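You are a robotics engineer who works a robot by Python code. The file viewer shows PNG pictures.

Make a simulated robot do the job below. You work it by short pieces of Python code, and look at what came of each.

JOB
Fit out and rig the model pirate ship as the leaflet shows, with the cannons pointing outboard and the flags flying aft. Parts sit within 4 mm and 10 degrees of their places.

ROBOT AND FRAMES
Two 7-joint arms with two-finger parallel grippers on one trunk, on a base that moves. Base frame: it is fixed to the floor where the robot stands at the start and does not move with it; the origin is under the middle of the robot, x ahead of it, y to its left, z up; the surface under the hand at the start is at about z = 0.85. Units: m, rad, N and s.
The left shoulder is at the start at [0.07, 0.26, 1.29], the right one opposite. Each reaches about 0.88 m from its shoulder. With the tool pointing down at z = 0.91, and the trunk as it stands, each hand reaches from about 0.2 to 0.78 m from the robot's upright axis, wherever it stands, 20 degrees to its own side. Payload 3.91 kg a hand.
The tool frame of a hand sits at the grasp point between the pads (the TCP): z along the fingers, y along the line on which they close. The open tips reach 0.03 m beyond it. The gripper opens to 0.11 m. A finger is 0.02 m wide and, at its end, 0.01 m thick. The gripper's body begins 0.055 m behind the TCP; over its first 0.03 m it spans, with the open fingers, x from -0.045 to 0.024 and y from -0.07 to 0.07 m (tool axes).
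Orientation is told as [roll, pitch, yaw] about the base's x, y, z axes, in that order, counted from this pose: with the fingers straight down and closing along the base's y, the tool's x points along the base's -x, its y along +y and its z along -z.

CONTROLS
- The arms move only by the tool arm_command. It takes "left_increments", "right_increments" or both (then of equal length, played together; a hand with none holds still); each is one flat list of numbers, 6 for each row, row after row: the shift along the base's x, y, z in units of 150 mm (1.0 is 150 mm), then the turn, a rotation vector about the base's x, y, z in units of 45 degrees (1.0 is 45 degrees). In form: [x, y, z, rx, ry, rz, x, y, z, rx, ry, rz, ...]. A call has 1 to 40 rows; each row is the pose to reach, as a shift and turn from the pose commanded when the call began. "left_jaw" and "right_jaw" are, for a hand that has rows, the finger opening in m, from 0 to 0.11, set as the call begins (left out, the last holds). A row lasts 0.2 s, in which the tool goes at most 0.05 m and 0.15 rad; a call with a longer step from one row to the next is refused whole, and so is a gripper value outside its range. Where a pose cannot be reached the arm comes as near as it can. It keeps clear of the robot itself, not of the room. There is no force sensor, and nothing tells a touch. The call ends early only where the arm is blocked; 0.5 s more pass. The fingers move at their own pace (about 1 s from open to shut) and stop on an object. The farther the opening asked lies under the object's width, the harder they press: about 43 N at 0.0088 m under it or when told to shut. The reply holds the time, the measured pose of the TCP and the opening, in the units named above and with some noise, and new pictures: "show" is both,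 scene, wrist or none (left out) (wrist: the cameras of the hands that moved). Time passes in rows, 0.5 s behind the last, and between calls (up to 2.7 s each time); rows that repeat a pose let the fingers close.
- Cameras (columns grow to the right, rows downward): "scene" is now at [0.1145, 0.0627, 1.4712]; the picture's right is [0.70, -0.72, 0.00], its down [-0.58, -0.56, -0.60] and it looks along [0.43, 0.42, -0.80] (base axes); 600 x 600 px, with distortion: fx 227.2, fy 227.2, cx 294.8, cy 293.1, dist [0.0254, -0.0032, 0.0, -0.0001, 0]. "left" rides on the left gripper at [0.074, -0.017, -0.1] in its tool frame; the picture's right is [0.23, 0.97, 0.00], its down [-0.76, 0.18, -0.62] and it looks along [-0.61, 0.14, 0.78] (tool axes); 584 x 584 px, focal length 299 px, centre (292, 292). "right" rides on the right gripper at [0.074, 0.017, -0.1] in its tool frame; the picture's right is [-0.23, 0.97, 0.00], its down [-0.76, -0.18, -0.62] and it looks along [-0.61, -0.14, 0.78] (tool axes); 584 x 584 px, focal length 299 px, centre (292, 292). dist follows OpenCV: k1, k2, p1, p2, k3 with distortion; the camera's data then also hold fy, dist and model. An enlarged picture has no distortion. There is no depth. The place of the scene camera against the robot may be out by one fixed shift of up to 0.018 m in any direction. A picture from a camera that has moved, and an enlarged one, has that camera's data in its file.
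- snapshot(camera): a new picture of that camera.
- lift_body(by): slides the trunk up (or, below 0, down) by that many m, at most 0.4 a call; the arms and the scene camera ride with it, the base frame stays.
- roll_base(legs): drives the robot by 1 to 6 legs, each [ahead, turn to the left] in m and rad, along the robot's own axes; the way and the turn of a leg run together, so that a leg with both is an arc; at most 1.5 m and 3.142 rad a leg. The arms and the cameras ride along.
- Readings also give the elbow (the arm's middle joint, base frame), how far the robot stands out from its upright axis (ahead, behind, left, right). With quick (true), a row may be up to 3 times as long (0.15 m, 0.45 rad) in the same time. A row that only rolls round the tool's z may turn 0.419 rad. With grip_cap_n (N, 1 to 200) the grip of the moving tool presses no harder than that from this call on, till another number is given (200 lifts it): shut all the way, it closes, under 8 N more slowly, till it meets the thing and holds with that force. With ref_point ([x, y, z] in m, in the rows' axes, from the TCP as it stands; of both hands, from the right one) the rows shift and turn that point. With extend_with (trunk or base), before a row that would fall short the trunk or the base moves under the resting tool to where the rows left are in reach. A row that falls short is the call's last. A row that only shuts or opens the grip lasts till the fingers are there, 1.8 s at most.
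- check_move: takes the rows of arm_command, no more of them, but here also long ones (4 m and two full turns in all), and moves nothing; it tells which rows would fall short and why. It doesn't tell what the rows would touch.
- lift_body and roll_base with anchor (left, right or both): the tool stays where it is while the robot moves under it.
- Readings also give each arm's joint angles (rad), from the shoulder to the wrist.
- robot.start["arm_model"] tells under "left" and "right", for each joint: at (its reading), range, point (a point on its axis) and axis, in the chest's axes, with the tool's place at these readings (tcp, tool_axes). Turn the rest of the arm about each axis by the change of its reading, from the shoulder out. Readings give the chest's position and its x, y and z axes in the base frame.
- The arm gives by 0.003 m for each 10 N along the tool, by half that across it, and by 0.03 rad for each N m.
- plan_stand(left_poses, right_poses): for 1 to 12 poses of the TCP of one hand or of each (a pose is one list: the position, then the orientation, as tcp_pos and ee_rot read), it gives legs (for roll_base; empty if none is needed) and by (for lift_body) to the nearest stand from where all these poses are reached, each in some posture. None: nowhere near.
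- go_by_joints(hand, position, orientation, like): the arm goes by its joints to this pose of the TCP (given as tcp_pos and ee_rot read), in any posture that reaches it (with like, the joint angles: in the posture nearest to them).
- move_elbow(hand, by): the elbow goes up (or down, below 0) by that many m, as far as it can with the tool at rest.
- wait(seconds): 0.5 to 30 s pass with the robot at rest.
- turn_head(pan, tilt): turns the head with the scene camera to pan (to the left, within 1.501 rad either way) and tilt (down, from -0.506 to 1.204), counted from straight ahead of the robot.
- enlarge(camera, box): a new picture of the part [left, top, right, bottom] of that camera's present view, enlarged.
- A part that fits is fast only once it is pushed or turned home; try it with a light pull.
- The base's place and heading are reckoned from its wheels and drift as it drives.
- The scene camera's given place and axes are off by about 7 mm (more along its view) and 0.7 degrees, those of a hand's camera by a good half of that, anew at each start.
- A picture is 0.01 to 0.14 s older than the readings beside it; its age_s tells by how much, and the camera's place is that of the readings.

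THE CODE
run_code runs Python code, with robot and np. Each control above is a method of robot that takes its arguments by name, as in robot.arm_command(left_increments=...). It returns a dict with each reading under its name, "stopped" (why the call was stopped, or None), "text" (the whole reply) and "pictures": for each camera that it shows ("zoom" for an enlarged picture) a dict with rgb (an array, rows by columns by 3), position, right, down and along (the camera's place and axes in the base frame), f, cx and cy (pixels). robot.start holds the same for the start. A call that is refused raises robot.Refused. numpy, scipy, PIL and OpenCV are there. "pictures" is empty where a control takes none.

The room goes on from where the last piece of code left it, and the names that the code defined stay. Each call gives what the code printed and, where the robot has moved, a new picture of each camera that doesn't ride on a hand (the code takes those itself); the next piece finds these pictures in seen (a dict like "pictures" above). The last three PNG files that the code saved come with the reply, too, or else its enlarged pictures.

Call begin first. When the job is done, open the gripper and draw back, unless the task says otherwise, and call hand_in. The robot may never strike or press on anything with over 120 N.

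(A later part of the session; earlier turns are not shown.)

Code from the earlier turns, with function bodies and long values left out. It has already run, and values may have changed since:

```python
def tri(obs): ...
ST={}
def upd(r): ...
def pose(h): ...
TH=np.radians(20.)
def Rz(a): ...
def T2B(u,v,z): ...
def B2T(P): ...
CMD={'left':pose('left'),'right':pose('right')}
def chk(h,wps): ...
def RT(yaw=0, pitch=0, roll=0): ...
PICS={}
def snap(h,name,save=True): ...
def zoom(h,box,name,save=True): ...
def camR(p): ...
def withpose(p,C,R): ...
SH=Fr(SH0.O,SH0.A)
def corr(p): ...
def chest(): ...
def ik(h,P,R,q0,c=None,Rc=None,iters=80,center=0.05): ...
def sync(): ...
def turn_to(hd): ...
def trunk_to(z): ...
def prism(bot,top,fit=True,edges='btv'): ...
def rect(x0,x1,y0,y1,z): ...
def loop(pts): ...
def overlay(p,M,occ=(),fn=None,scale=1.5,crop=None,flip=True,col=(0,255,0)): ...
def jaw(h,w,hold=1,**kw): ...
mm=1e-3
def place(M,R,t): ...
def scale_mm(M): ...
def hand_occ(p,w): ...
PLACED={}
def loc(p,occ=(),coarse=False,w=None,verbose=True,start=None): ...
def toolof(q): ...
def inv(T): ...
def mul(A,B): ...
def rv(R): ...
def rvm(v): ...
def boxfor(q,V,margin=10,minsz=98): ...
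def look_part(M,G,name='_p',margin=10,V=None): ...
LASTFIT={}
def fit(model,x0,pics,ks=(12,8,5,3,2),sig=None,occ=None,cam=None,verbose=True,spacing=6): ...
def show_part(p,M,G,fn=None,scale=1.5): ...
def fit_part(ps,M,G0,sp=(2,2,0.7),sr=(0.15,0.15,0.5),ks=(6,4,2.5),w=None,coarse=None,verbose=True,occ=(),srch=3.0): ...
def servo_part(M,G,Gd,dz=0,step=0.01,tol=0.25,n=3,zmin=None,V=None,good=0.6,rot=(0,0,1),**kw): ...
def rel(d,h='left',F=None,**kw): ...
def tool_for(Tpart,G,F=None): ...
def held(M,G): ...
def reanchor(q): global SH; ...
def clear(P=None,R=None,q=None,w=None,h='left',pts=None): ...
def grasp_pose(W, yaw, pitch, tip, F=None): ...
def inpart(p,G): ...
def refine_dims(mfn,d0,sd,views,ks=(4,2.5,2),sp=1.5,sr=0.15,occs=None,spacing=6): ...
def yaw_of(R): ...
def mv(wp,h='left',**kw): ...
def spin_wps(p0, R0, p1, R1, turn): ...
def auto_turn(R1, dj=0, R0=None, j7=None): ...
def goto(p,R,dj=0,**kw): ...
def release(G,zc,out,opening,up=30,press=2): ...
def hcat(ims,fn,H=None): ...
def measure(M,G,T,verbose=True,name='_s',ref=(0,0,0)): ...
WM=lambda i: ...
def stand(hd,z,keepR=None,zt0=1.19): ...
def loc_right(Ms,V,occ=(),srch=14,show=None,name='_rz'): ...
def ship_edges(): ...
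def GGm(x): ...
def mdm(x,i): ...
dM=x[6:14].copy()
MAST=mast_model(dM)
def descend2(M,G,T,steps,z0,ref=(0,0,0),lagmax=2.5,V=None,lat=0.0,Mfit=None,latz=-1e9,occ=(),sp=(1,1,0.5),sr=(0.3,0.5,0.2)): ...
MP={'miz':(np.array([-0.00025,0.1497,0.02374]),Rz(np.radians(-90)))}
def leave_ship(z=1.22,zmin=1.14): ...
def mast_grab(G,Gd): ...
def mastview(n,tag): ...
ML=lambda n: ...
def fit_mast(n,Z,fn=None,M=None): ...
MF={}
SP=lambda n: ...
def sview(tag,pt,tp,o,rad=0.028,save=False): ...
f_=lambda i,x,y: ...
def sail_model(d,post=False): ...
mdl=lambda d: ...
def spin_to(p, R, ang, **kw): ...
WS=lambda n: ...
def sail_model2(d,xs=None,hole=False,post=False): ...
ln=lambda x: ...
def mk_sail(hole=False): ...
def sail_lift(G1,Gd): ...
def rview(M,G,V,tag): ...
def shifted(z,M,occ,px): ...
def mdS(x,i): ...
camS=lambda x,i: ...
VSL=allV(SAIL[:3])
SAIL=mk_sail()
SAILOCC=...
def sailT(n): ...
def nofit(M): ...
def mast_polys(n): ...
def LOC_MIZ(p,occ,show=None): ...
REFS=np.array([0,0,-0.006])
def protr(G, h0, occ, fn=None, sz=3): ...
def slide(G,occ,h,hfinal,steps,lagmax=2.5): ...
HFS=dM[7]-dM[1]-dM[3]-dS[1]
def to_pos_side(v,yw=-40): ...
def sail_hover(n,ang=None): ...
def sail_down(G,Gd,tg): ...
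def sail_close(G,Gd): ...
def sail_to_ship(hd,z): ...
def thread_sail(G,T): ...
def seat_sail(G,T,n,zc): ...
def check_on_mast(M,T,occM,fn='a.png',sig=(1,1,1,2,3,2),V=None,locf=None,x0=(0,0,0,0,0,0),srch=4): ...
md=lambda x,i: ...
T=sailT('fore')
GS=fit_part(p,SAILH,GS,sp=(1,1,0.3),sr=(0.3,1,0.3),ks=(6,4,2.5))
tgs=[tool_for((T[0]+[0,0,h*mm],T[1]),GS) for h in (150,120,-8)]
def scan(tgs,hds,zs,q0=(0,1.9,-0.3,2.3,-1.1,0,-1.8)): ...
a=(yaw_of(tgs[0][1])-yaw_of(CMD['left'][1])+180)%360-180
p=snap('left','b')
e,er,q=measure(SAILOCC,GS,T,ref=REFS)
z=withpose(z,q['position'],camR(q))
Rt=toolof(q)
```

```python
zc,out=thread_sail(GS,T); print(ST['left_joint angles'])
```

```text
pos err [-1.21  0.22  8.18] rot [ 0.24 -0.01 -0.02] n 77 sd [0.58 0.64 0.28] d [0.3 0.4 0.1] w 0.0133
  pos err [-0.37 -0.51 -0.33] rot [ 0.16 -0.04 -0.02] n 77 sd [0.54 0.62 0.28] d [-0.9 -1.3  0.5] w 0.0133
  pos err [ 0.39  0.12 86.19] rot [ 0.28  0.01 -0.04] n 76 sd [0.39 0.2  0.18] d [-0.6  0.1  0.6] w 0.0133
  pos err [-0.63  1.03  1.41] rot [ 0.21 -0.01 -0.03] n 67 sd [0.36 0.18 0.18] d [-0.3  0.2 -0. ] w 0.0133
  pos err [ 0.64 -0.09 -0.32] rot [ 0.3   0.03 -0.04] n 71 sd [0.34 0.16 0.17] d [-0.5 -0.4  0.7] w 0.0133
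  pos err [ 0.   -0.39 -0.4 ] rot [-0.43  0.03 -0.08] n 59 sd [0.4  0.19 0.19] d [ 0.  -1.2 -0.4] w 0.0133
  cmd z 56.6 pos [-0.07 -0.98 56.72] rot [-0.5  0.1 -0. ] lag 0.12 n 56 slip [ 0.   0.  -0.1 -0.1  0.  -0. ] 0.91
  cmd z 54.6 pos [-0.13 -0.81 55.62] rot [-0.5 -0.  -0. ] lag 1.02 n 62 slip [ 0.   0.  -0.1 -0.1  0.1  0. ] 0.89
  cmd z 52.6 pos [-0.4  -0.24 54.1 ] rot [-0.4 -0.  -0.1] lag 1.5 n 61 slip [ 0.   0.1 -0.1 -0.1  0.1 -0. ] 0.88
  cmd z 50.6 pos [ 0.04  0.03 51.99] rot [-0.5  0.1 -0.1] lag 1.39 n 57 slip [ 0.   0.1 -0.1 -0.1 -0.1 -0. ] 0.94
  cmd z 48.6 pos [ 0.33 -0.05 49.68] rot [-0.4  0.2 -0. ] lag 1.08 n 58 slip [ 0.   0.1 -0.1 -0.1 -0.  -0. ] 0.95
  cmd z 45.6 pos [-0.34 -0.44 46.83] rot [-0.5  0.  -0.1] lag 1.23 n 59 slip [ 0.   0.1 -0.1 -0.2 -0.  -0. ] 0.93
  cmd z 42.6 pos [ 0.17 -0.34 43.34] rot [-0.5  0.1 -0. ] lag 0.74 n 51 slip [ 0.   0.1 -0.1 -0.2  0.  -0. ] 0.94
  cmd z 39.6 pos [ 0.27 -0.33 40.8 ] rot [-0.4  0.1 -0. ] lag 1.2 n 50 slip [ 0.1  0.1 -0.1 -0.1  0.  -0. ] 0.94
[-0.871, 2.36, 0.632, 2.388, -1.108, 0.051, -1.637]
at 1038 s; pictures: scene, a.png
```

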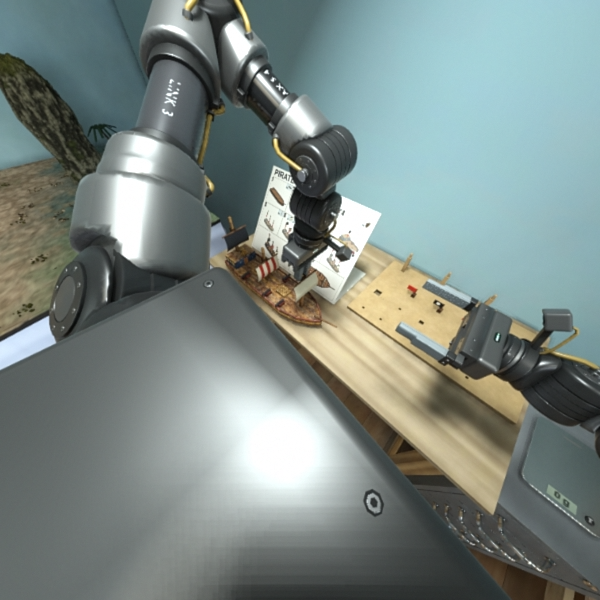

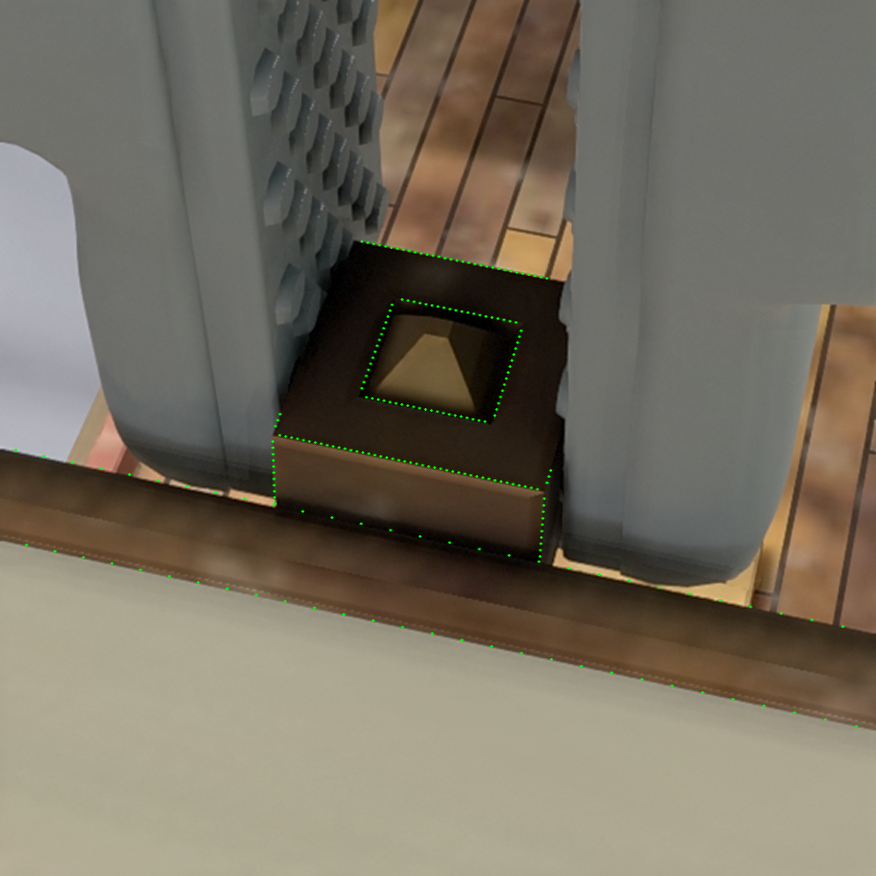

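```python
print(chk('left',[(CMD['left'][0]-[0,0,0.046],CMD['left'][1])]))
def seat_sail(G,T,n,zc):
    G,zc,out=descend2(SAILOCC,G,T,[6,7,7,7,7,3,2,2,2,2],zc,ref=REFS,V=VSL,Mfit=SAIL,lagmax=2.6,sp=(1,1,0.3),sr=(0.5,1.5,0.3))
    pos,rot,g=protr(G,HFS,SAILOCC,fn='b.png'); print('tip',pos,rot,g)
    if abs(out[0][2])<1.2:
        release(G,zc,out,0.03,up=75,press=0)
        PLACED['sail_'+n]=place(SAILOCC,T[1],T[0])
        check_on_mast(SAIL,T,nofit(mast_polys(n)),V=VSL,sig=(1,1,0.5,0.7,2,1),x0=(0,0,0,0,-2.5,0))
    return zc,out
zc,out=seat_sail(GS,T,'fore',zc+1.0)
```

```text
every row is in reach
  cmd z 34.6 pos [-0.11 -0.48 34.7 ] rot [-0.5 -0.  -0.1] lag 0.1 n 50 slip [-0.   0.1 -0.  -0.2 -0.  -0.1] 0.94
  cmd z 27.6 pos [-0.18 -0.89 27.46] rot [-0.5  0.1 -0. ] lag -0.14 n 43 slip [-0.   0.  -0.  -0.2 -0.  -0. ] 0.92
  cmd z 20.6 pos [ 0.96 -0.49 20.76] rot [-0.4  0.1 -0. ] lag 0.16 n 47 slip [ 0.   0.1 -0.1 -0.1  0.  -0. ] 0.92
  cmd z 13.6 pos [ 0.09 -0.05 13.31] rot [-0.4  0.1 -0. ] lag -0.29 n 49 slip [ 0.   0.1 -0.1 -0.1  0.   0. ] 0.95
  cmd z 6.6 pos [-0.34 -0.17  6.29] rot [-0.4 -0.  -0. ] lag -0.32 n 43 slip [-0.   0.1 -0.1 -0.2  0.  -0. ] 0.93
  cmd z 3.6 pos [ 0.12 -0.09  3.38] rot [-0.4  0.1 -0. ] lag -0.22 n 42 slip [-0.   0.1 -0.  -0.2  0.  -0. ] 0.85
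  cmd z 1.6 pos [0.58 0.   1.26] rot [-0.4  0.2 -0. ] lag -0.34 n 39 slip [-0.   0.  -0.  -0.2  0.  -0. ] 0.91
  cmd z -0.4 pos [-0.2  -0.56 -0.19] rot [-0.5 -0.  -0.1] lag 0.21 n 45 slip [-0.   0.   0.  -0.2  0.  -0. ] 0.90
  cmd z -2.4 pos [ 0.05 -0.84 -0.34] rot [-0.4  0.1 -0. ] lag 2.06 n 38 slip [-0.   0.  -0.  -0.1  0.   0. ] 0.89
  cmd z -4.4 pos [-0.01 -0.81 -0.28] rot [-0.5  0.  -0.1] lag 4.12 n 37 slip [ 0.   0.1 -0.1 -0.1  0.   0. ] 0.92
  blocked
tip [ 0.6978  0.3622 42.4025] [-0.2554  0.1971  0.5592] 0.9242424242424242
n 60
fit [-2.29  0.15 -0.11  0.28 -2.92  0.13] sd [0.1  0.04 0.23 0.2  0.04 0.08] n 215 med px 0.35 good 0.98
at 1053 s; pictures: scene, b.png, a.png
```

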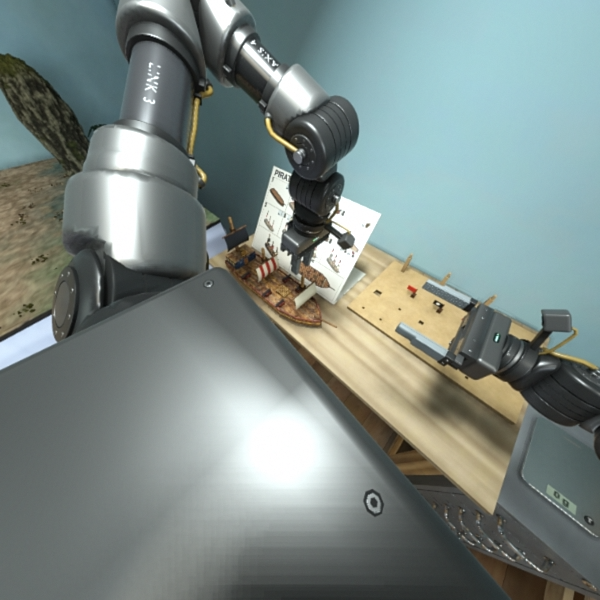

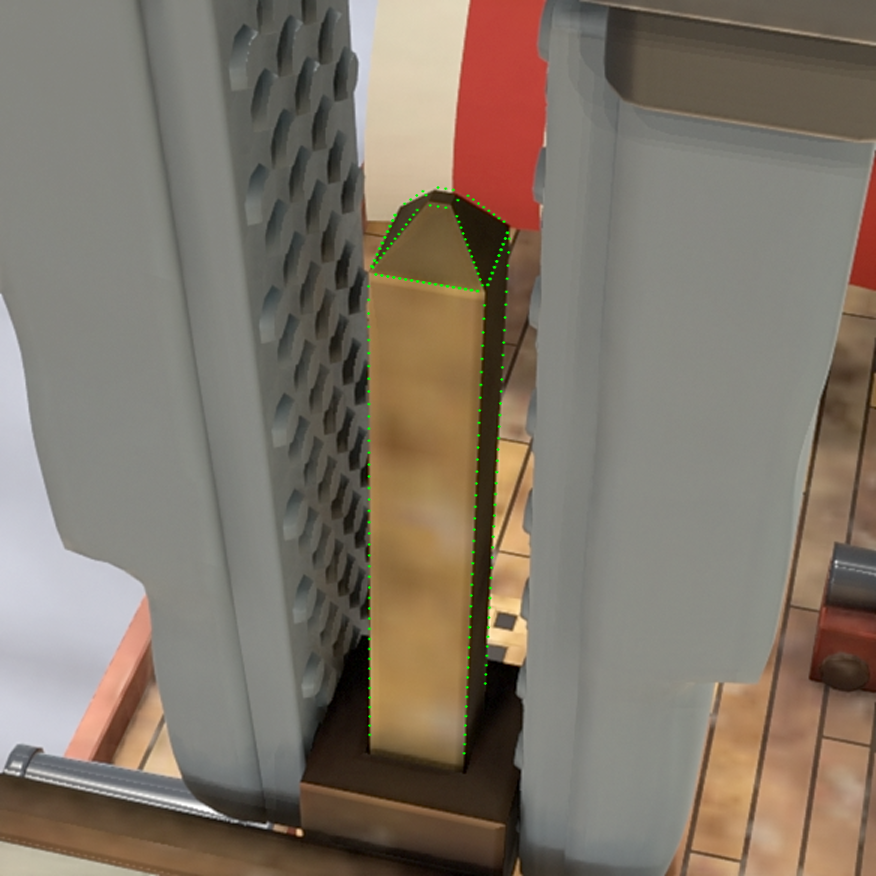

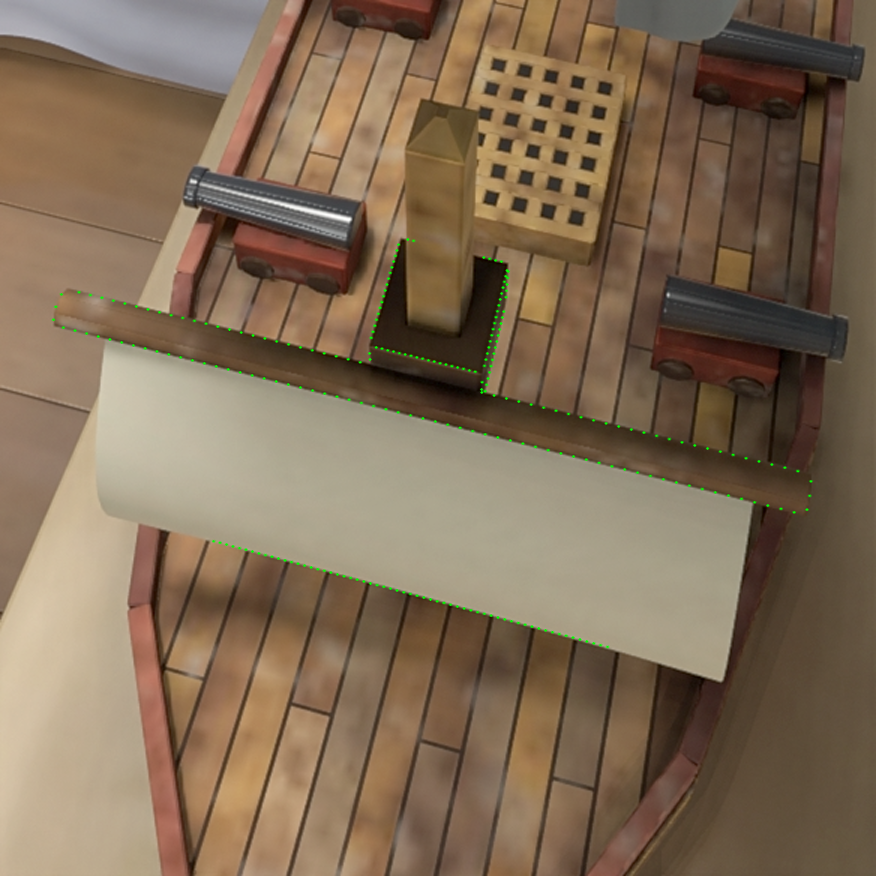

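```python
def tipview(n,tag,locf=None):
    V=np.array([MP[n][0]+[0,0,0.09],MP[n][0]+[0,0,0.16]])
    p=snap('left','_s',save=False); q=(locf or (lambda p:loc(p,verbose=False)))(p); print(n,tag,'n',q['n'],np.round(np.sqrt(np.diag(q['cov']))[:3],2))
    z=zoom('left',boxfor(q,V,14),'_t',save=False); z=withpose(z,q['position'],camR(q)); z['w']=ST['left_gripper_width']; return z
def fit_tip(n,Z,x0=(1.1,0),occ=()):
    # the mast pivots about its foot
    T0=MP[n]; piv=T0[0]+[0,0,-0.004]
    def P(x): R=rvm([x[0],x[1],x[2]]); return (piv+R@(T0[0]-piv)+[0,0,x[3]*mm],R@T0[1])
    oc=list(PLACED.get('sail_'+n,[]))+list(occ)
    x=fit(lambda x,i:place(MAST[2:],*P(x)[::-1]),[*x0,0,-0.1 if n!='miz' else -0.45],Z,ks=(14,8,5,3,2),sig=(1,1,1,0.15),occ=lambda x,i:oc+hand_occ(Z[i],Z[i]['w']))
    Tm=P(x); print(n,'tip',np.round((Tm[0]+Tm[1]@[0,0,0.1483])*1e3,2))
    return Tm,[overlay(z,place(MAST[2:],Tm[1],Tm[0]),oc+hand_occ(z,z['w']),scale=1) for z in Z]
TV={'fore':[tipview('fore','a')]}
mv(spin_wps(*CMD['left'],SH.w([0,-0.16,0.215]),SH.rot(180,-10),90),hold=2); TV['fore'].append(tipview('fore','b'))
mv([(SH.w([0,0,0.215]),SH.rot(180,-10))],hold=2); TV['main']=[tipview('main','b')]
mv([(SH.w([0,0,0.245]),SH.rot(180,-10)),(SH.w([0,0.15,0.245]),SH.rot(180,-10))],hold=2); TV['miz']=[tipview('miz','b')]
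ML_={}; ims=[]
for n in TV: ML_[n],im=fit_tip(n,TV[n]); ims+=im
hcat(ims,'a.png',480)
```

```text
fore a n 60 [0.32 0.25 0.28]
left at T [0.409  0.331  1.1002] err mm [-0.  -0.4 -1.3] rot err [ 0.   -0.2   0.26] w 0.0301
   q [-0.712, 2.285, 0.634, 2.262, -1.119, 0.431, -0.25] leaflet 0.139 hand, wall 0.317 hand
fore b n 153 [0.23 0.1  0.11]
left at T [0.4043 0.4908 1.0994] err mm [-1.9 -0.5 -2.1] rot err [ 0.   -0.09  0.15] w 0.0301
   q [-0.398, 2.117, 0.147, 1.998, -1.222, 0.447, -0.845] leaflet 0.139 hand, wall 0.322 hand
main b n 242 [0.17 0.1  0.07]
left at T [0.4026 0.6403 1.1302] err mm [-0.8 -1.  -1.3] rot err [ 0.   -0.2   0.15] w 0.0301
   q [-0.335, 2.169, -0.194, 1.517, -1.213, 0.627, -1.403] leaflet 0.155 hand, wall 0.324 hand
miz b n 173 [0.24 0.09 0.14]
fit [ 1.18 -0.1   0.69 -0.14] sd [0.   0.   0.13 0.04] n 250 med px 0.49 good 0.7
fore tip [  -0.25 -163.14  140.03]
fit [ 1.34 -0.18  0.55 -0.27] sd [0.01 0.03 0.2  0.15] n 107 med px 0.41 good 0.82
main tip [ -0.46  -3.57 139.88]
fit [ 1.38  0.07  0.57 -0.63] sd [0.01 0.03 0.18 0.14] n 119 med px 0.33 good 0.89
miz tip [ -0.05 146.03 171.36]
at 1060 s; pictures: scene, a.png
```

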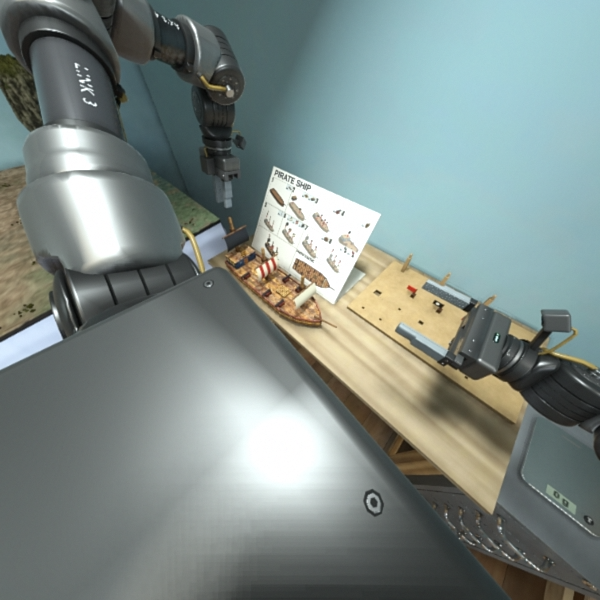

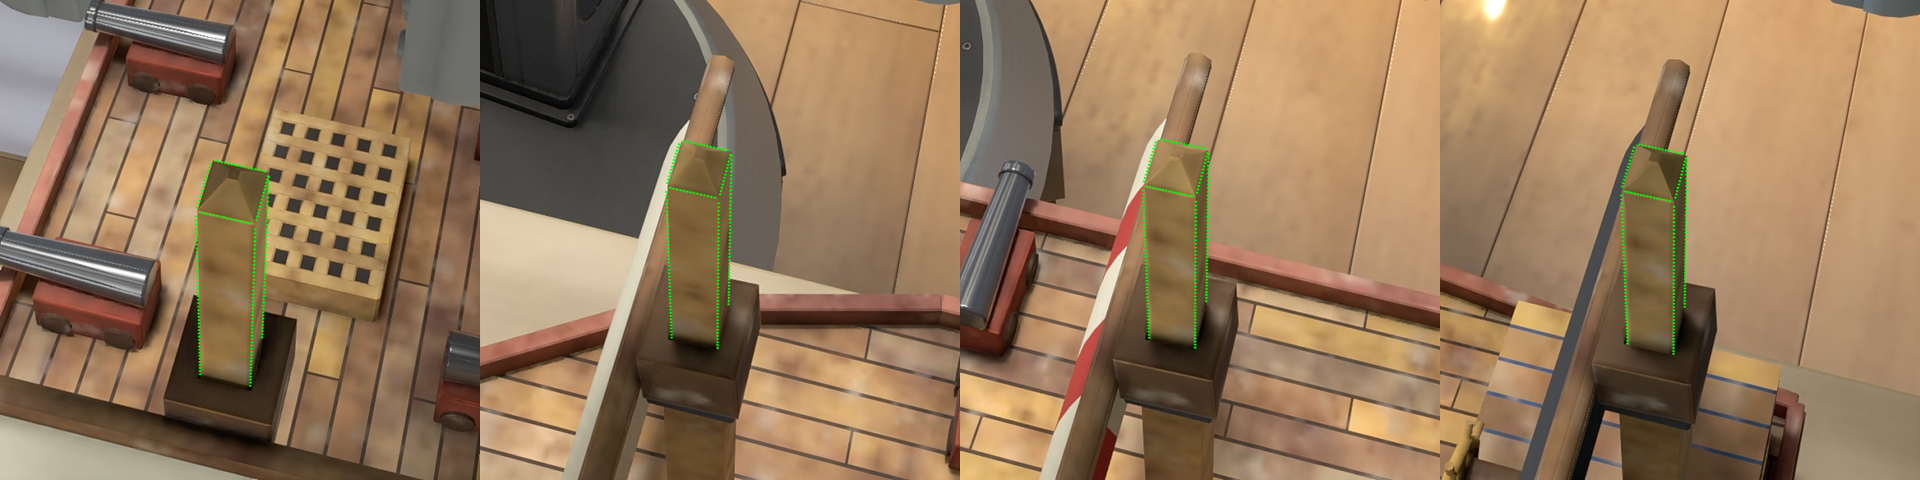

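```python
print([k for k in PICS if 'leaf' in k or k.startswith('L') or k.startswith('l')][:40])
mv([(SH.w([0,0.08,0.30]),SH.rot(180,-10))],verbose=False)
zoom('scene',[250,205,345,300],'a');
```

```text
['lf4', 'lf5', 'lfA', 'lfB']
at 1061 s; pictures: scene, a.png
```

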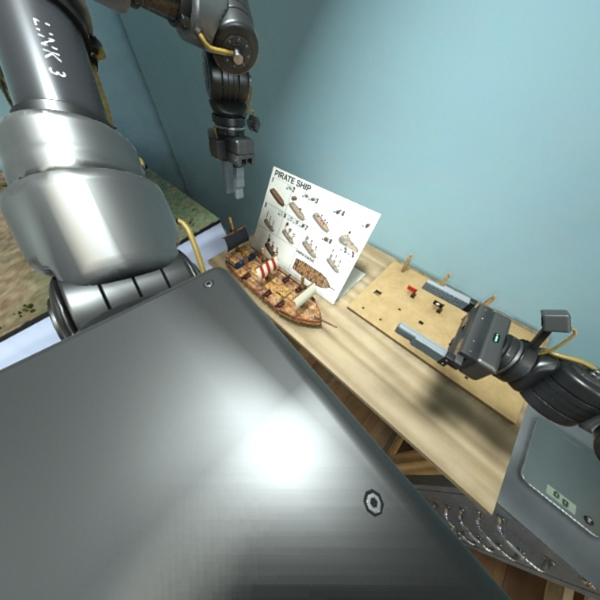

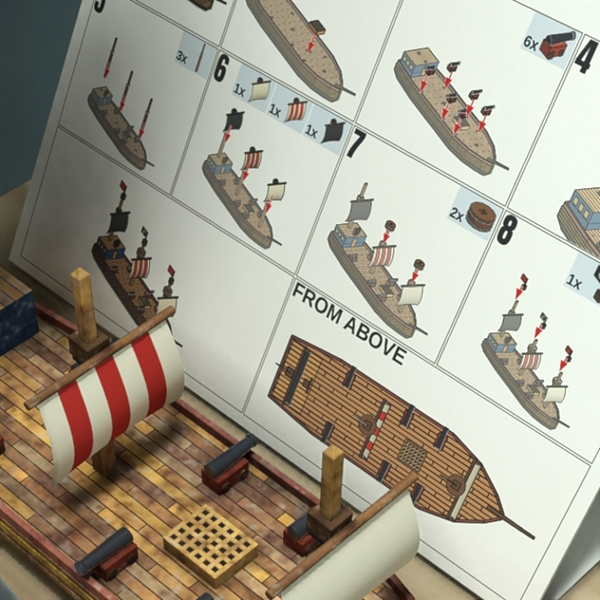

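```python
stand(-0.72,1.24,zt0=1.23)
NP={1:T2B(0.633,-0.112,0.874),2:T2B(0.687,-0.153,0.874)}
def pview(tag,pt,tp,o,rad=0.022,dj=0):
    goto(T2B(*tp),RT(*o),hold=2,dj=dj)
    p=corr(snap('left','_s',save=False))
    V=[pt+np.array(d)*rad for d in [(1,0,0),(-1,0,0),(0,1,0),(0,-1,0),(0,0,0.6),(0,0,-0.8)]]
    z=corr(zoom('left',boxfor(p,V,2),tag,save=False)); z['w']=ST['left_gripper_width']; PICS[tag]=z; return z
jaw('left',0.06,hold=2)
goto(T2B(0.62,-0.11,1.05),RT(180,-10),verbose=False)
ZN=[pview('n0',NP[1],(0.633,-0.112,0.94),(180,-10)),pview('n1',NP[1],(0.633,-0.112,0.94),(-90,-10)),pview('n2',NP[1],(0.633,-0.10,0.93),(-90,-35))]
hcat([overlay(z,None,scale=1,flip=False) for z in ZN],'a.png',640)
```

```text
base [-0.0008, 0.0035, -0.725] None left T [ 0.5473 -0.1247  1.2669]
chest [0.0022, -0.0, 1.242] None
left at T [ 0.5466 -0.1252  1.2281] err mm [ 0.2 -0.2 -0.1] rot err [0. 0. 0.] w 0.0602
left at T [ 0.6333 -0.1134  0.94  ] err mm [ 0.3 -1.4  0. ] rot err [ 0.23  0.26 -0.3 ] w 0.0602
   q [-0.84, 2.101, 0.239, 1.866, -0.817, 0.33, 0.148] leaflet 0.242 elbow, wall 0.092 hand
left at T [ 0.6329 -0.1117  0.9388] err mm [-0.1  0.3 -1.2] rot err [-0.03  0.23  0.23] w 0.0602
   q [-0.724, 1.869, 0.321, 2.037, -0.92, -0.003, 1.702] leaflet 0.163 elbow, wall 0.150 elbow
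left at T [ 0.634  -0.0991  0.9305] err mm [1.  0.9 0.5] rot err [ 0.05 -0.14 -0.03] w 0.0602
   q [-0.565, 1.192, 0.593, 2.053, -1.119, -0.119, 1.241] leaflet 0.016 elbow, wall 0.150 j5
at 1077 s; pictures: scene, a.png
```

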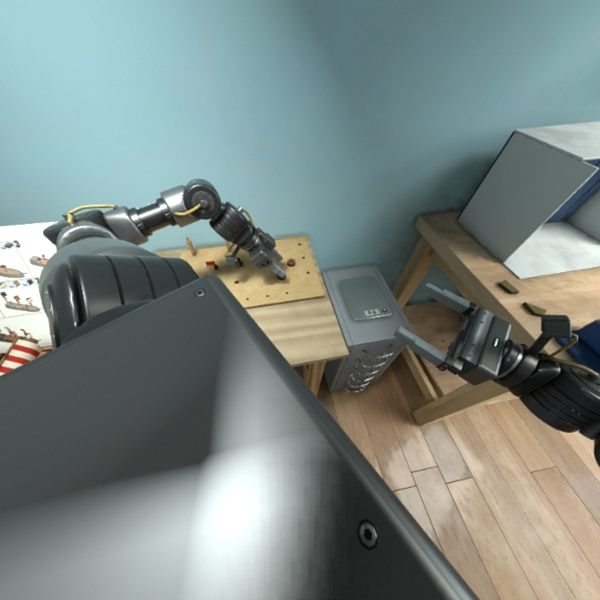

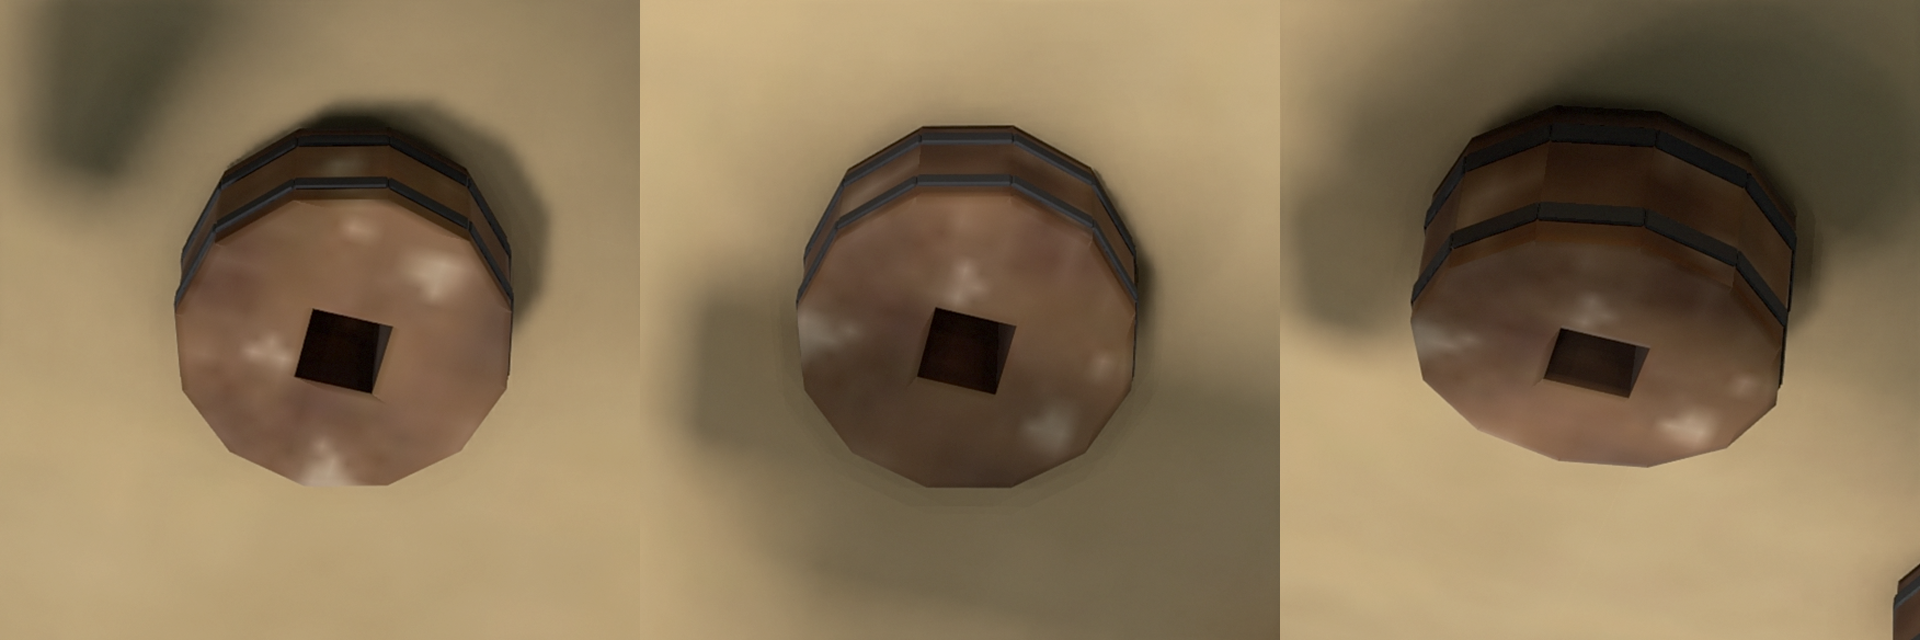

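```python
print(B2T(np.array(ST['left_elbow'])))
mv([(T2B(0.633,-0.112,0.97),RT(-90,-10))]); print(B2T(np.array(ST['left_elbow'])))
r=upd(robot.move_elbow(hand='left',by=0.06)); print(ST['left_joint angles'],clear(),B2T(np.array(ST['left_elbow']))); sync()
```

```text
[0.5579 0.2706 1.1239]
left at T [ 0.6345 -0.1129  0.9692] err mm [ 1.5 -0.9 -0.8] rot err [-0.03  0.34  0.15] w 0.0602
   q [-0.623, 1.869, 0.312, 2.056, -0.993, 0.042, 1.721] leaflet 0.170 elbow, wall 0.153 hand
[0.6257 0.1507 1.3235]
[-0.534, 2.063, 0.0, 2.07, -0.695, 0.084, 1.77] leaflet 0.238 elbow, wall 0.154 hand [0.6123 0.1155 1.3803]
at 1079 s; pictures: scene
```

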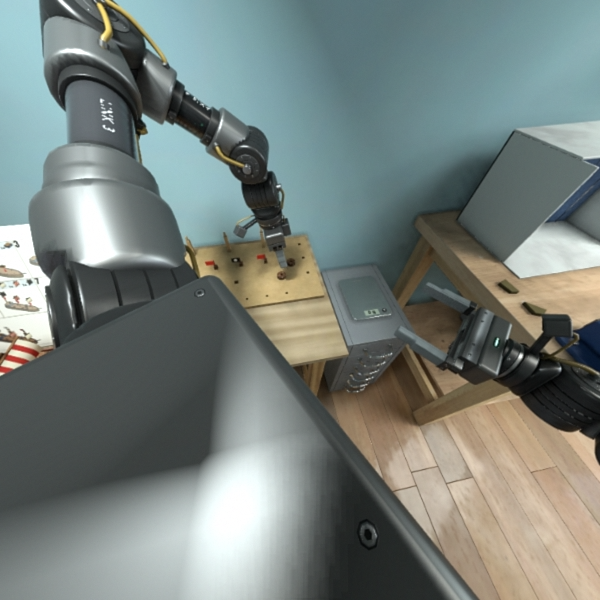

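```python
k6=584/640
X,e=tri([(ZN[0],343.5*k6,351*k6),(ZN[1],326.3*k6,351*k6),(ZN[2],316*k6,363*k6)]); print(B2T(X)*1e3,e)
def ring(r,z): return [(r*np.cos(a),r*np.sin(a),z) for a in np.radians(np.arange(12)*30)]
def nest_model(d):
    r,h,ho,rb,z1,z2,z3,z4=d[:8]
    M=[prism(ring(r,-h),ring(r,0),'out',edges='bt'),loop(rect(-ho/2,ho/2,-ho/2,ho/2,0.01))]
    for z in (z1,z2,z3,z4): M.append(loop(ring(rb,z)))
    return scale_mm(M)
WN0=(X,Rz(TH))
VN=[inpart(z,WN0) for z in ZN]; occs=[hand_occ(z,0.06) for z in VN]
dN0=[15,14,7,15.2,-2,-4,-10,-12,0]
mdn=lambda d:place(nest_model(d),rvm([0,0,d[8]]),np.zeros(3))
hcat([overlay(z,mdn(dN0),o,scale=1,flip=False) for z,o in zip(VN,occs)],'a.png',640)
```

```text
[ 632.5019 -113.2222  875.3861] [[-1.8, 0.5], [-5.4, 3.3], [6.5, -2.1]]
at 1079 s; pictures: a.png
```

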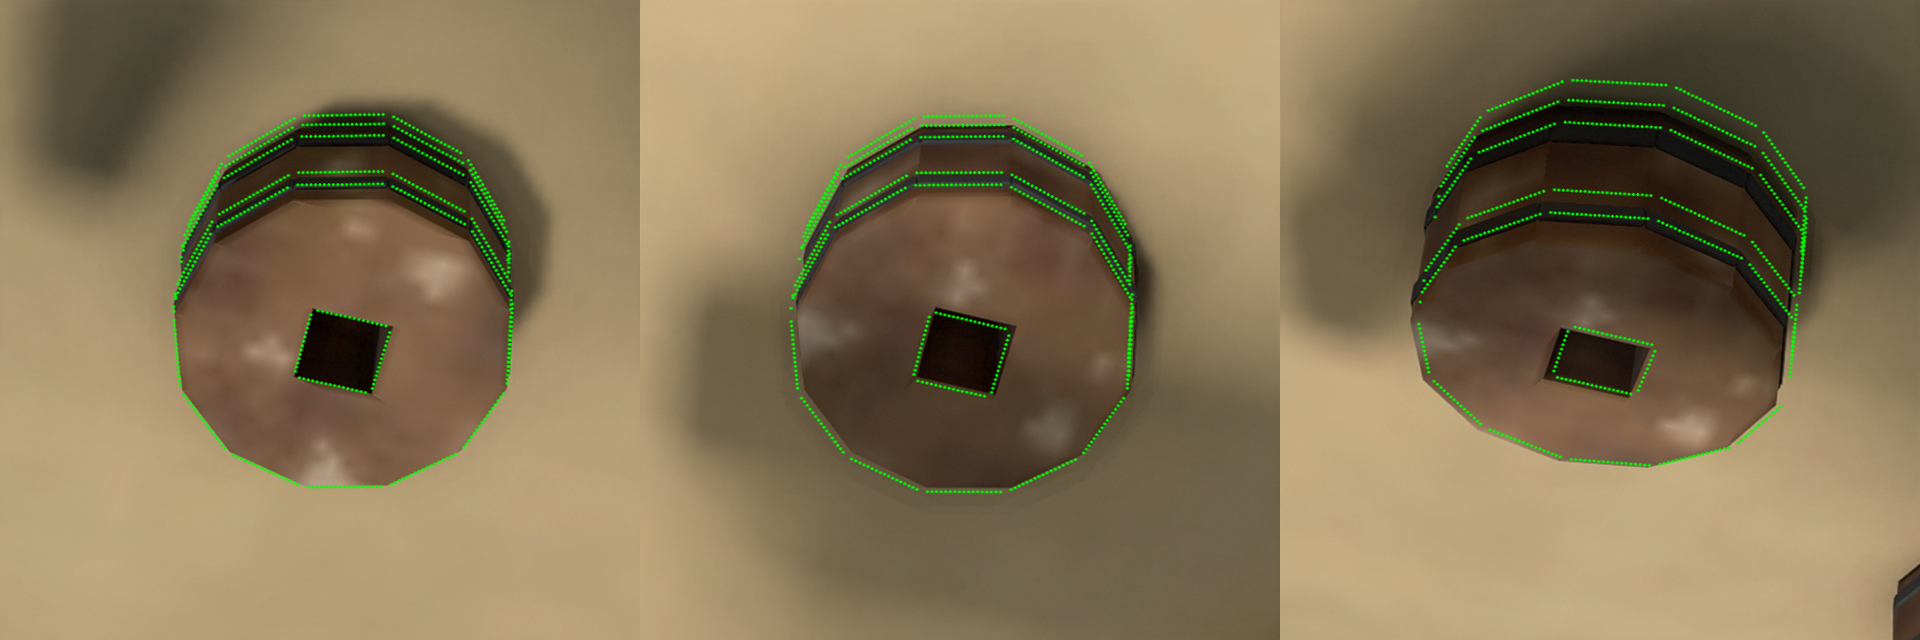

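```python
def nest_model(d):
    r,h,ho,rb,z1,z2,z3,z4=d[:8]
    M=[prism(ring(r,-h),ring(r,0),'out',edges='bt'),loop(rect(-ho/2,ho/2,-ho/2,ho/2,0.01))]
    for z in (z2,z3): M.append(loop(ring(rb,z)))
    return scale_mm(M)
# first lock the top outline and hole, then the rest
top=lambda d:place(scale_mm([prism(ring(15,-11.5),ring(15,0),'out',edges='t'),loop(rect(-3.5,3.5,-3.5,3.5,0.01))]),rvm([0,0,d[0]]),np.zeros(3))
d_,VN1=refine_dims(top,[0],[3],VN,ks=(12,8,4,2),occs=occs)
dN,VN2=refine_dims(mdn,[15,12,7,15.25,-1.5,-3,-9,-10.5,d_[0]],[0.1,1,0.2,0.3,0,1,1,0,1],VN1,ks=(5,3,2),occs=occs)
hcat([overlay(z,mdn(dN),o,scale=1,flip=False) for z,o in zip(VN2,occs)],'a.png',640)
```

```text
dims [0.06] sd [0.18] med 0.16 good 0.96
[[ 0.47  0.2   0.1  -0.02  0.13  0.01]
 [-0.28  0.04  1.15  0.06  0.08  0.  ]
 [ 0.53  0.53  0.1   0.03  0.01  0.01]]
dims [ 14.99  12.02   7.13  15.31  -1.5   -3.14  -8.37 -10.5    0.05] sd [0.06 0.05 0.03 0.06 0.   0.03 0.04 0.   0.12] med 0.13 good 0.89
[[ 0.35 -0.22  0.49  0.1  -0.   -0.02]
 [ 0.05  0.03  0.31  0.05  0.04  0.01]
 [-0.16 -0.03  0.23  0.07 -0.02  0.05]]
at 1079 s; pictures: a.png
```

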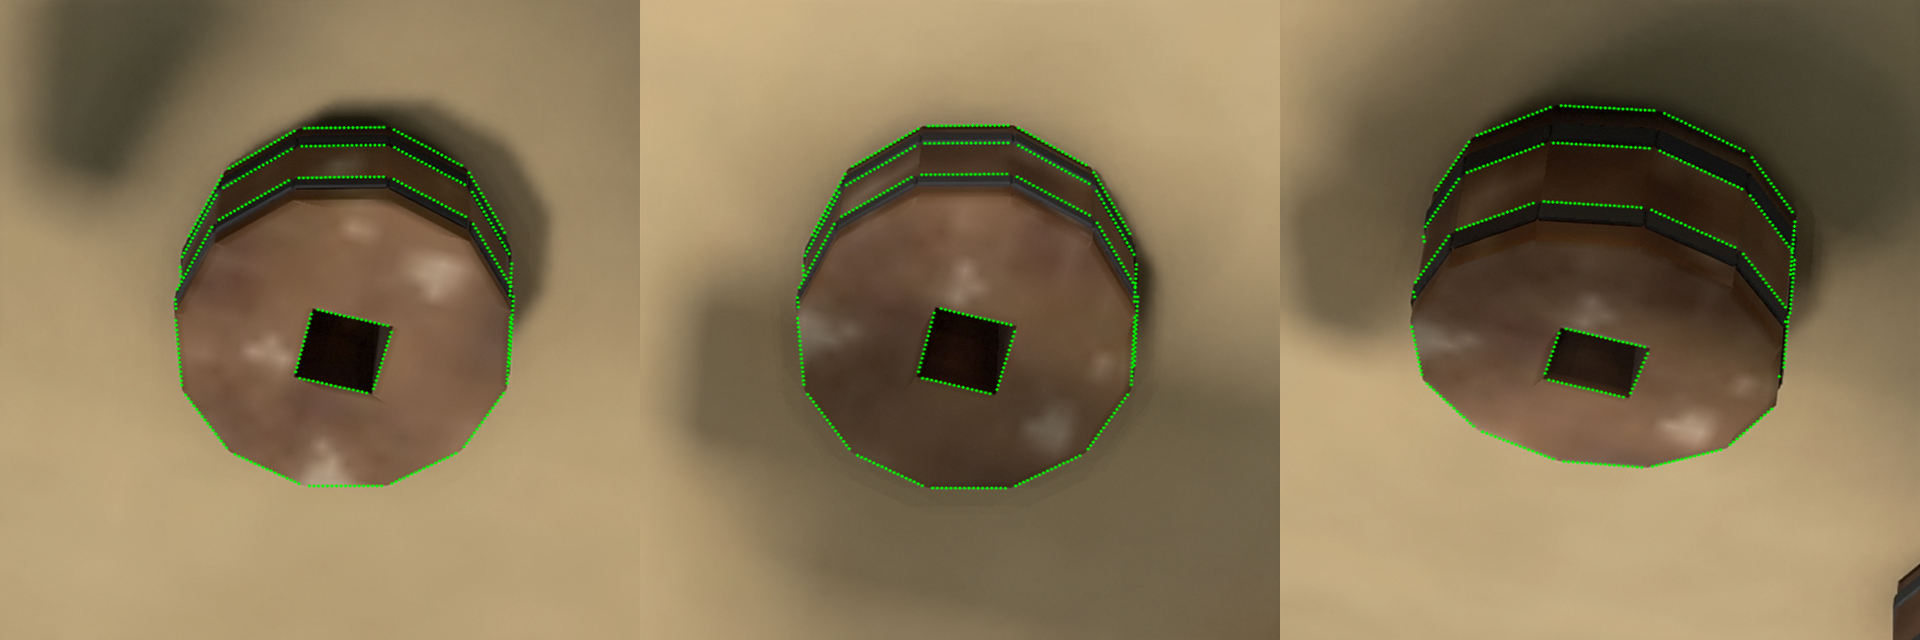

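```python
dN[2]=7.05; NEST=nest_model(dN); NESTOCC=scale_mm([prism(ring(15.6,-12.2),ring(15.6,0.1),False)])
ZNT=0.8748
kwN=dict(sp=(2,2,0.4),sr=(0.15,0.15,0.7),ks=(6,4,2.5))
def nest_hover(W,yaw,dj=0):
    tg=grasp_pose(W,yaw,0,(0,0,-8.5)); Gd=mul(inv(tg),W)
    goto(tg[0]+[0,0,0.08],tg[1],jaw=0.046,dj=dj); mv([(tg[0]+[0,0,0.025],tg[1])],hold=2)
    G0=mul(inv(pose('left')),W)
    p=look_part(NEST,G0,margin=14); G=fit_part(p,NEST,G0,srch=6,sp=(5,5,0.4),sr=(0.15,0.15,2),ks=(8,5,3,2)); show_part(p,NEST,G,'a.png')
    Wm=mul(pose('left'),G); print('offset',np.round(B2T(Wm[0]-W[0])*1e3,1),'rot',np.round(rv(W[1].T@Wm[1]),2),LASTFIT['score'],LASTFIT['good'])
    return G,Gd,tg
W=(np.r_[X[:2],ZNT],Rz(TH))
G,Gd,tg=nest_hover(W,165)
```

```text
left at T [ 0.6317 -0.1117  0.9745] err mm [-0.8  1.5 -1.3] rot err [-0.26  0.13 -0.15] w 0.0462
   q [-0.654, 2.323, -0.07, 2.042, -0.571, 0.192, 0.056] leaflet 0.325 elbow, wall 0.109 hand
left at T [ 0.6313 -0.1104  0.9208] err mm [-1.2  2.8 -0. ] rot err [-0.28  0.07  0.08] w 0.0462
   q [-0.833, 2.306, -0.031, 1.997, -0.494, 0.101, 0.054] leaflet 0.306 elbow, wall 0.109 hand
fit [-0.62  0.51 -0.11  0.12 -0.15 -0.07] sd [0.03 0.01 0.06 0.08 0.07 0.13] n 329 med px 0.32 good 0.76
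offset [-0.6  0.5 -0.1] rot [ 0.12 -0.15 -0.07] 0.857375979423523 0.7598784194528876
at 1084 s; pictures: scene, a.png
```

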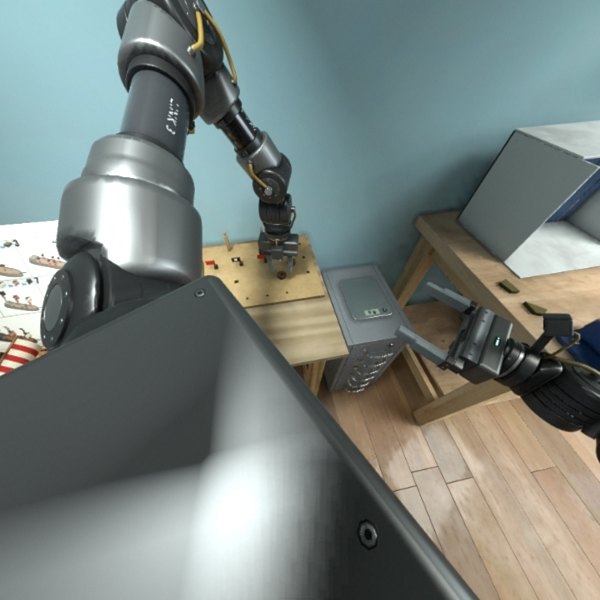

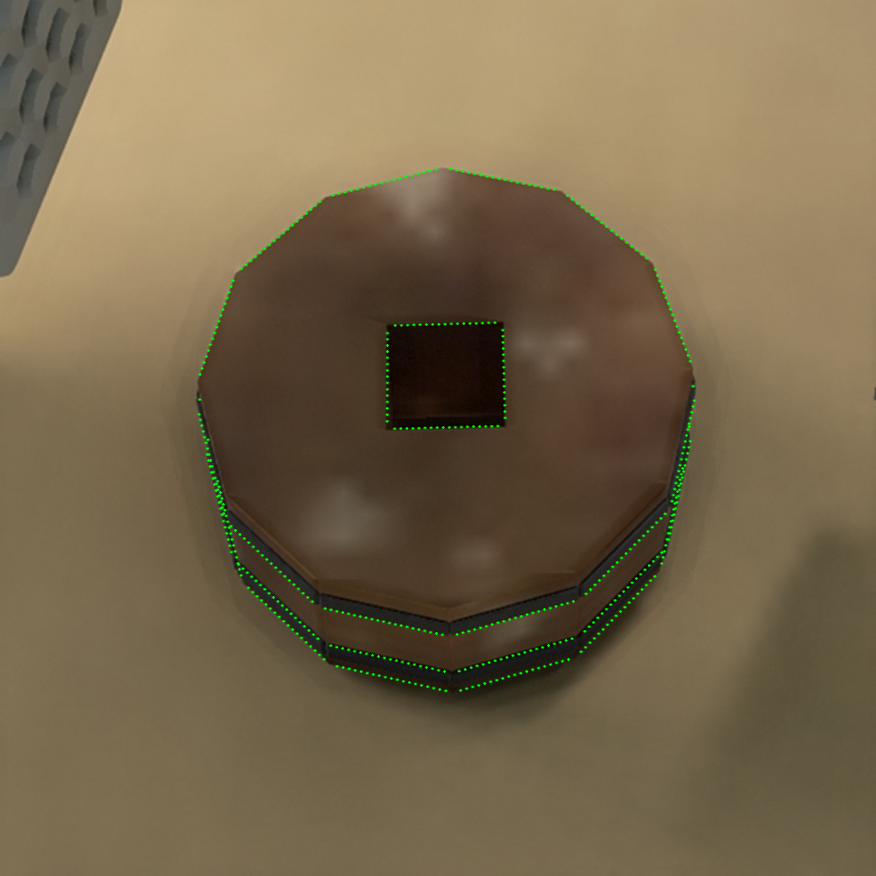

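```python
def nest_pick(G,Gd,tg):
    G,p=servo_part(NEST,G,Gd,dz=0.01,n=1,zmin=tg[0][2]+0.008,rot=(0,0,1),**kwN)
    G,p=servo_part(NEST,G,Gd,n=3,zmin=tg[0][2]-0.001,tol=0.6,rot=(0,0,0),step=0.005,**kwN)
    jaw('left',0.0,hold=7,grip_cap_n=20)
    p=look_part(NEST,G); G1=fit_part(p,NEST,G,sp=(2,2,0.3),sr=(0.5,0.5,1),ks=(6,4,2.5)); print('closed',np.round(G1[0]*1e3,2),np.round(rv(Gd[1].T@G1[1]),2))
    rel((0,0,25),step=0.005,hold=2)
    p=look_part(NEST,G1); G1=fit_part(p,NEST,G1,sp=(1,1,0.3),sr=(0.5,1,1),ks=(6,4,2.5)); print('lifted',np.round(G1[0]*1e3,2),np.round(rv(Gd[1].T@G1[1]),2))
    show_part(p,NEST,G1,'a.png'); return G1
GN=nest_pick(G,Gd,tg)
```

```text
fit [-0.15  1.36  0.2   0.24 -0.19 -0.09] sd [0.03 0.01 0.05 0.08 0.07 0.12] n 354 med px 0.45 good 0.71
  part err [-0.15  1.36  0.2 ] [ 0.24 -0.19 -0.09] tcp z 0.9043 cmd 0.9057
fit [-1.13 -0.32 -0.18  0.42 -0.22 -0.31] sd [0.03 0.01 0.04 0.07 0.06 0.12] n 369 med px 0.52 good 0.75
  part err [-1.13 -0.32 -0.18] [ 0.42 -0.22 -0.31] tcp z 0.8955 cmd 0.8959
fit [-0.08 -0.34 -0.14  0.39 -0.18 -0.19] sd [0.03 0.01 0.04 0.07 0.06 0.12] n 372 med px 0.54 good 0.74
  part err [-0.08 -0.34 -0.14] [ 0.39 -0.18 -0.19] tcp z 0.8957 cmd 0.8957
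left at T [ 0.6306 -0.1133  0.8927] err mm [-1.3  1.  -3. ] rot err [-0.25  0.18  0.22] w 0.028
fit [-0.99  0.38  0.29 -0.07  0.55  0.03] sd [0.04 0.01 0.06 0.09 0.08 0.14] n 298 med px 0.41 good 0.71
closed [-1.04  0.23 20.85] [ 0.32  0.37 -0.16]
left at T [ 0.6308 -0.1123  0.9206] err mm [-1.   2.  -0.1] rot err [-0.24  0.42  0.22] w 0.028
fit [ 0.33  0.01  0.54 -0.24 -0.66  0.01] sd [0.03 0.01 0.05 0.09 0.06 0.13] n 300 med px 0.29 good 0.82
lifted [-0.72  0.13 20.31] [ 0.08 -0.29 -0.15]
at 1091 s; pictures: scene, a.png
```

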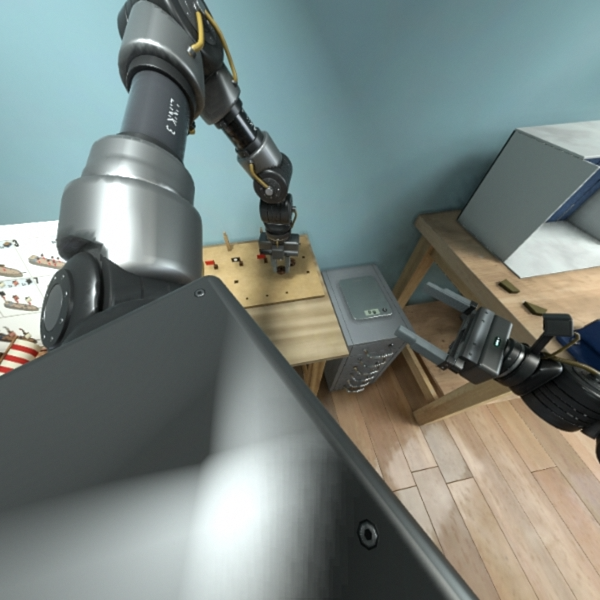

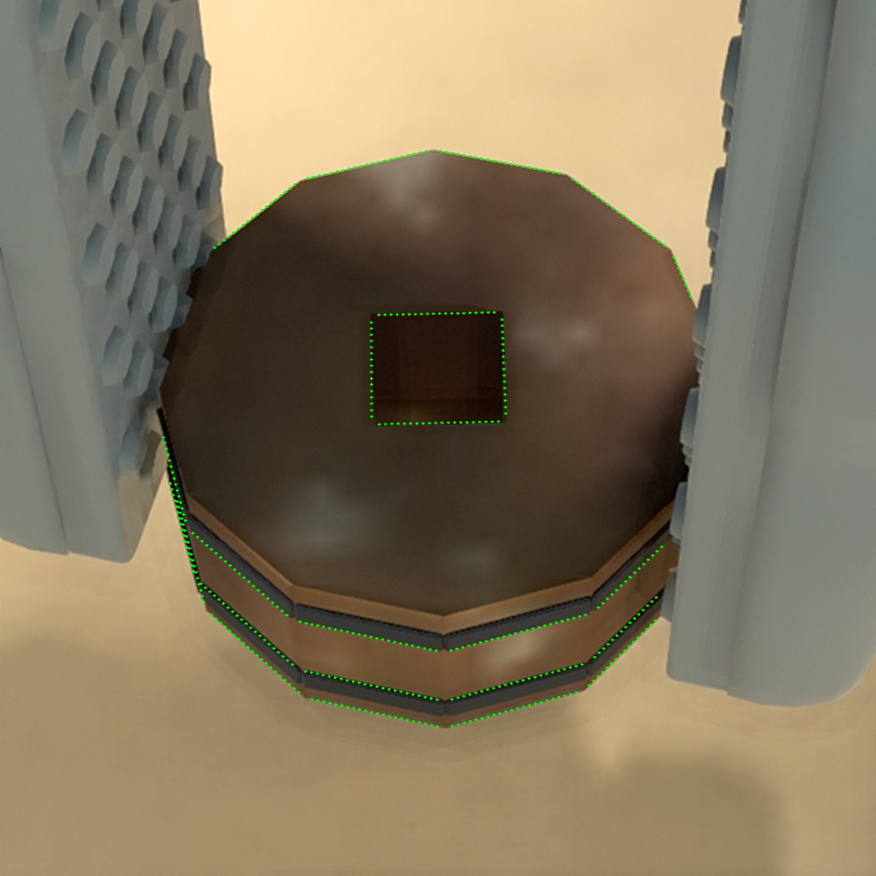

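```python
rel((0,0,60),step=0.02,verbose=False)
stand(-0.1,1.32,zt0=1.23)
def tip_of(n): return ML_[n][0]+ML_[n][1]@np.array([0,0,dM[7]*mm])
def lean_of(n): r=rv(ML_[n][1]@MP[n][1].T); return rvm([r[0],r[1],r[2]*0.4])
def threadT(n,h,yaw=0): L=lean_of(n); return (tip_of(n)+L@np.array([0,0,h*mm]),L@Rz(np.radians(yaw)))
T=threadT('main',12.0)
tgs=[tool_for((T[0]+[0,0,h*mm],T[1]),GN) for h in (110,45,-48)]
print([B2T(t[0]) for t in tgs]); a=auto_turn(tgs[0][1])
print(a,chk('left',spin_wps(*CMD['left'],tgs[0][0],tgs[0][1],a)+tgs[1:]))
mv(spin_wps(*CMD['left'],tgs[0][0],tgs[0][1],a)+[tgs[1]],hold=2)
p=snap('left','b'); q=loc(p,held(NESTOCC,GN),coarse=True); reanchor(q)
def tipview_held(n,M,G,locf=None):
    V=np.array([MP[n][0]+[0,0,0.10],MP[n][0]+[0,0,0.16]])
    p=snap('left','_s',save=False); q=locf(p,held(M,G)) if locf else loc(p,held(M,G),verbose=False); print(n,'n',q['n'],np.round(np.sqrt(np.diag(q['cov']))[:3],2))
    z=zoom('left',boxfor(q,V,14),'_t',save=False); z=withpose(z,q['position'],camR(q)); z['w']=ST['left_gripper_width']; Rt=toolof(q)
    return z,place(held(M,G),Rt[1],Rt[0])
z,oc=tipview_held('main',NESTOCC,GN); Tm,im=fit_tip('main',[z],occ=oc); hcat(im,'a.png',700)
```

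```text
chest [0.0028, -0.0015, 1.317] None
base [-0.0017, -0.0003, -0.063] None left T [0.5068 0.2385 1.3088]
[array([0.4065, 0.487 , 1.1687]), array([0.4065, 0.487 , 1.1037]), array([0.4065, 0.487 , 1.0107])]
-36.78571248243327 every row is in reach
left at T [0.4051 0.4855 1.1026] err mm [-1.4 -1.4 -1.1] rot err [-0.07  0.16  0.22] w 0.028
   q [0.677, 2.152, -1.058, 2.229, -1.093, 0.168, -1.15] leaflet 0.161 hand, wall 0.335 hand
coarse 98 / 98
loc n 233 / 244 med 0.119 d mm [-1.82  2.07  1.17] d deg [-0.03  0.13  0.25] sd [0.25 0.13 0.07]
ship moved by [ 2.3 -0.9 -1.2] -0.25
main n 233 [0.25 0.13 0.07]
fit [ 1.3  -0.11  0.45 -0.23] sd [0.01 0.03 0.36 0.15] n 75 med px 0.5 good 0.79
main tip [ -0.27  -3.47 139.93]
at 1102 s; pictures: scene, b.png, a.png
```

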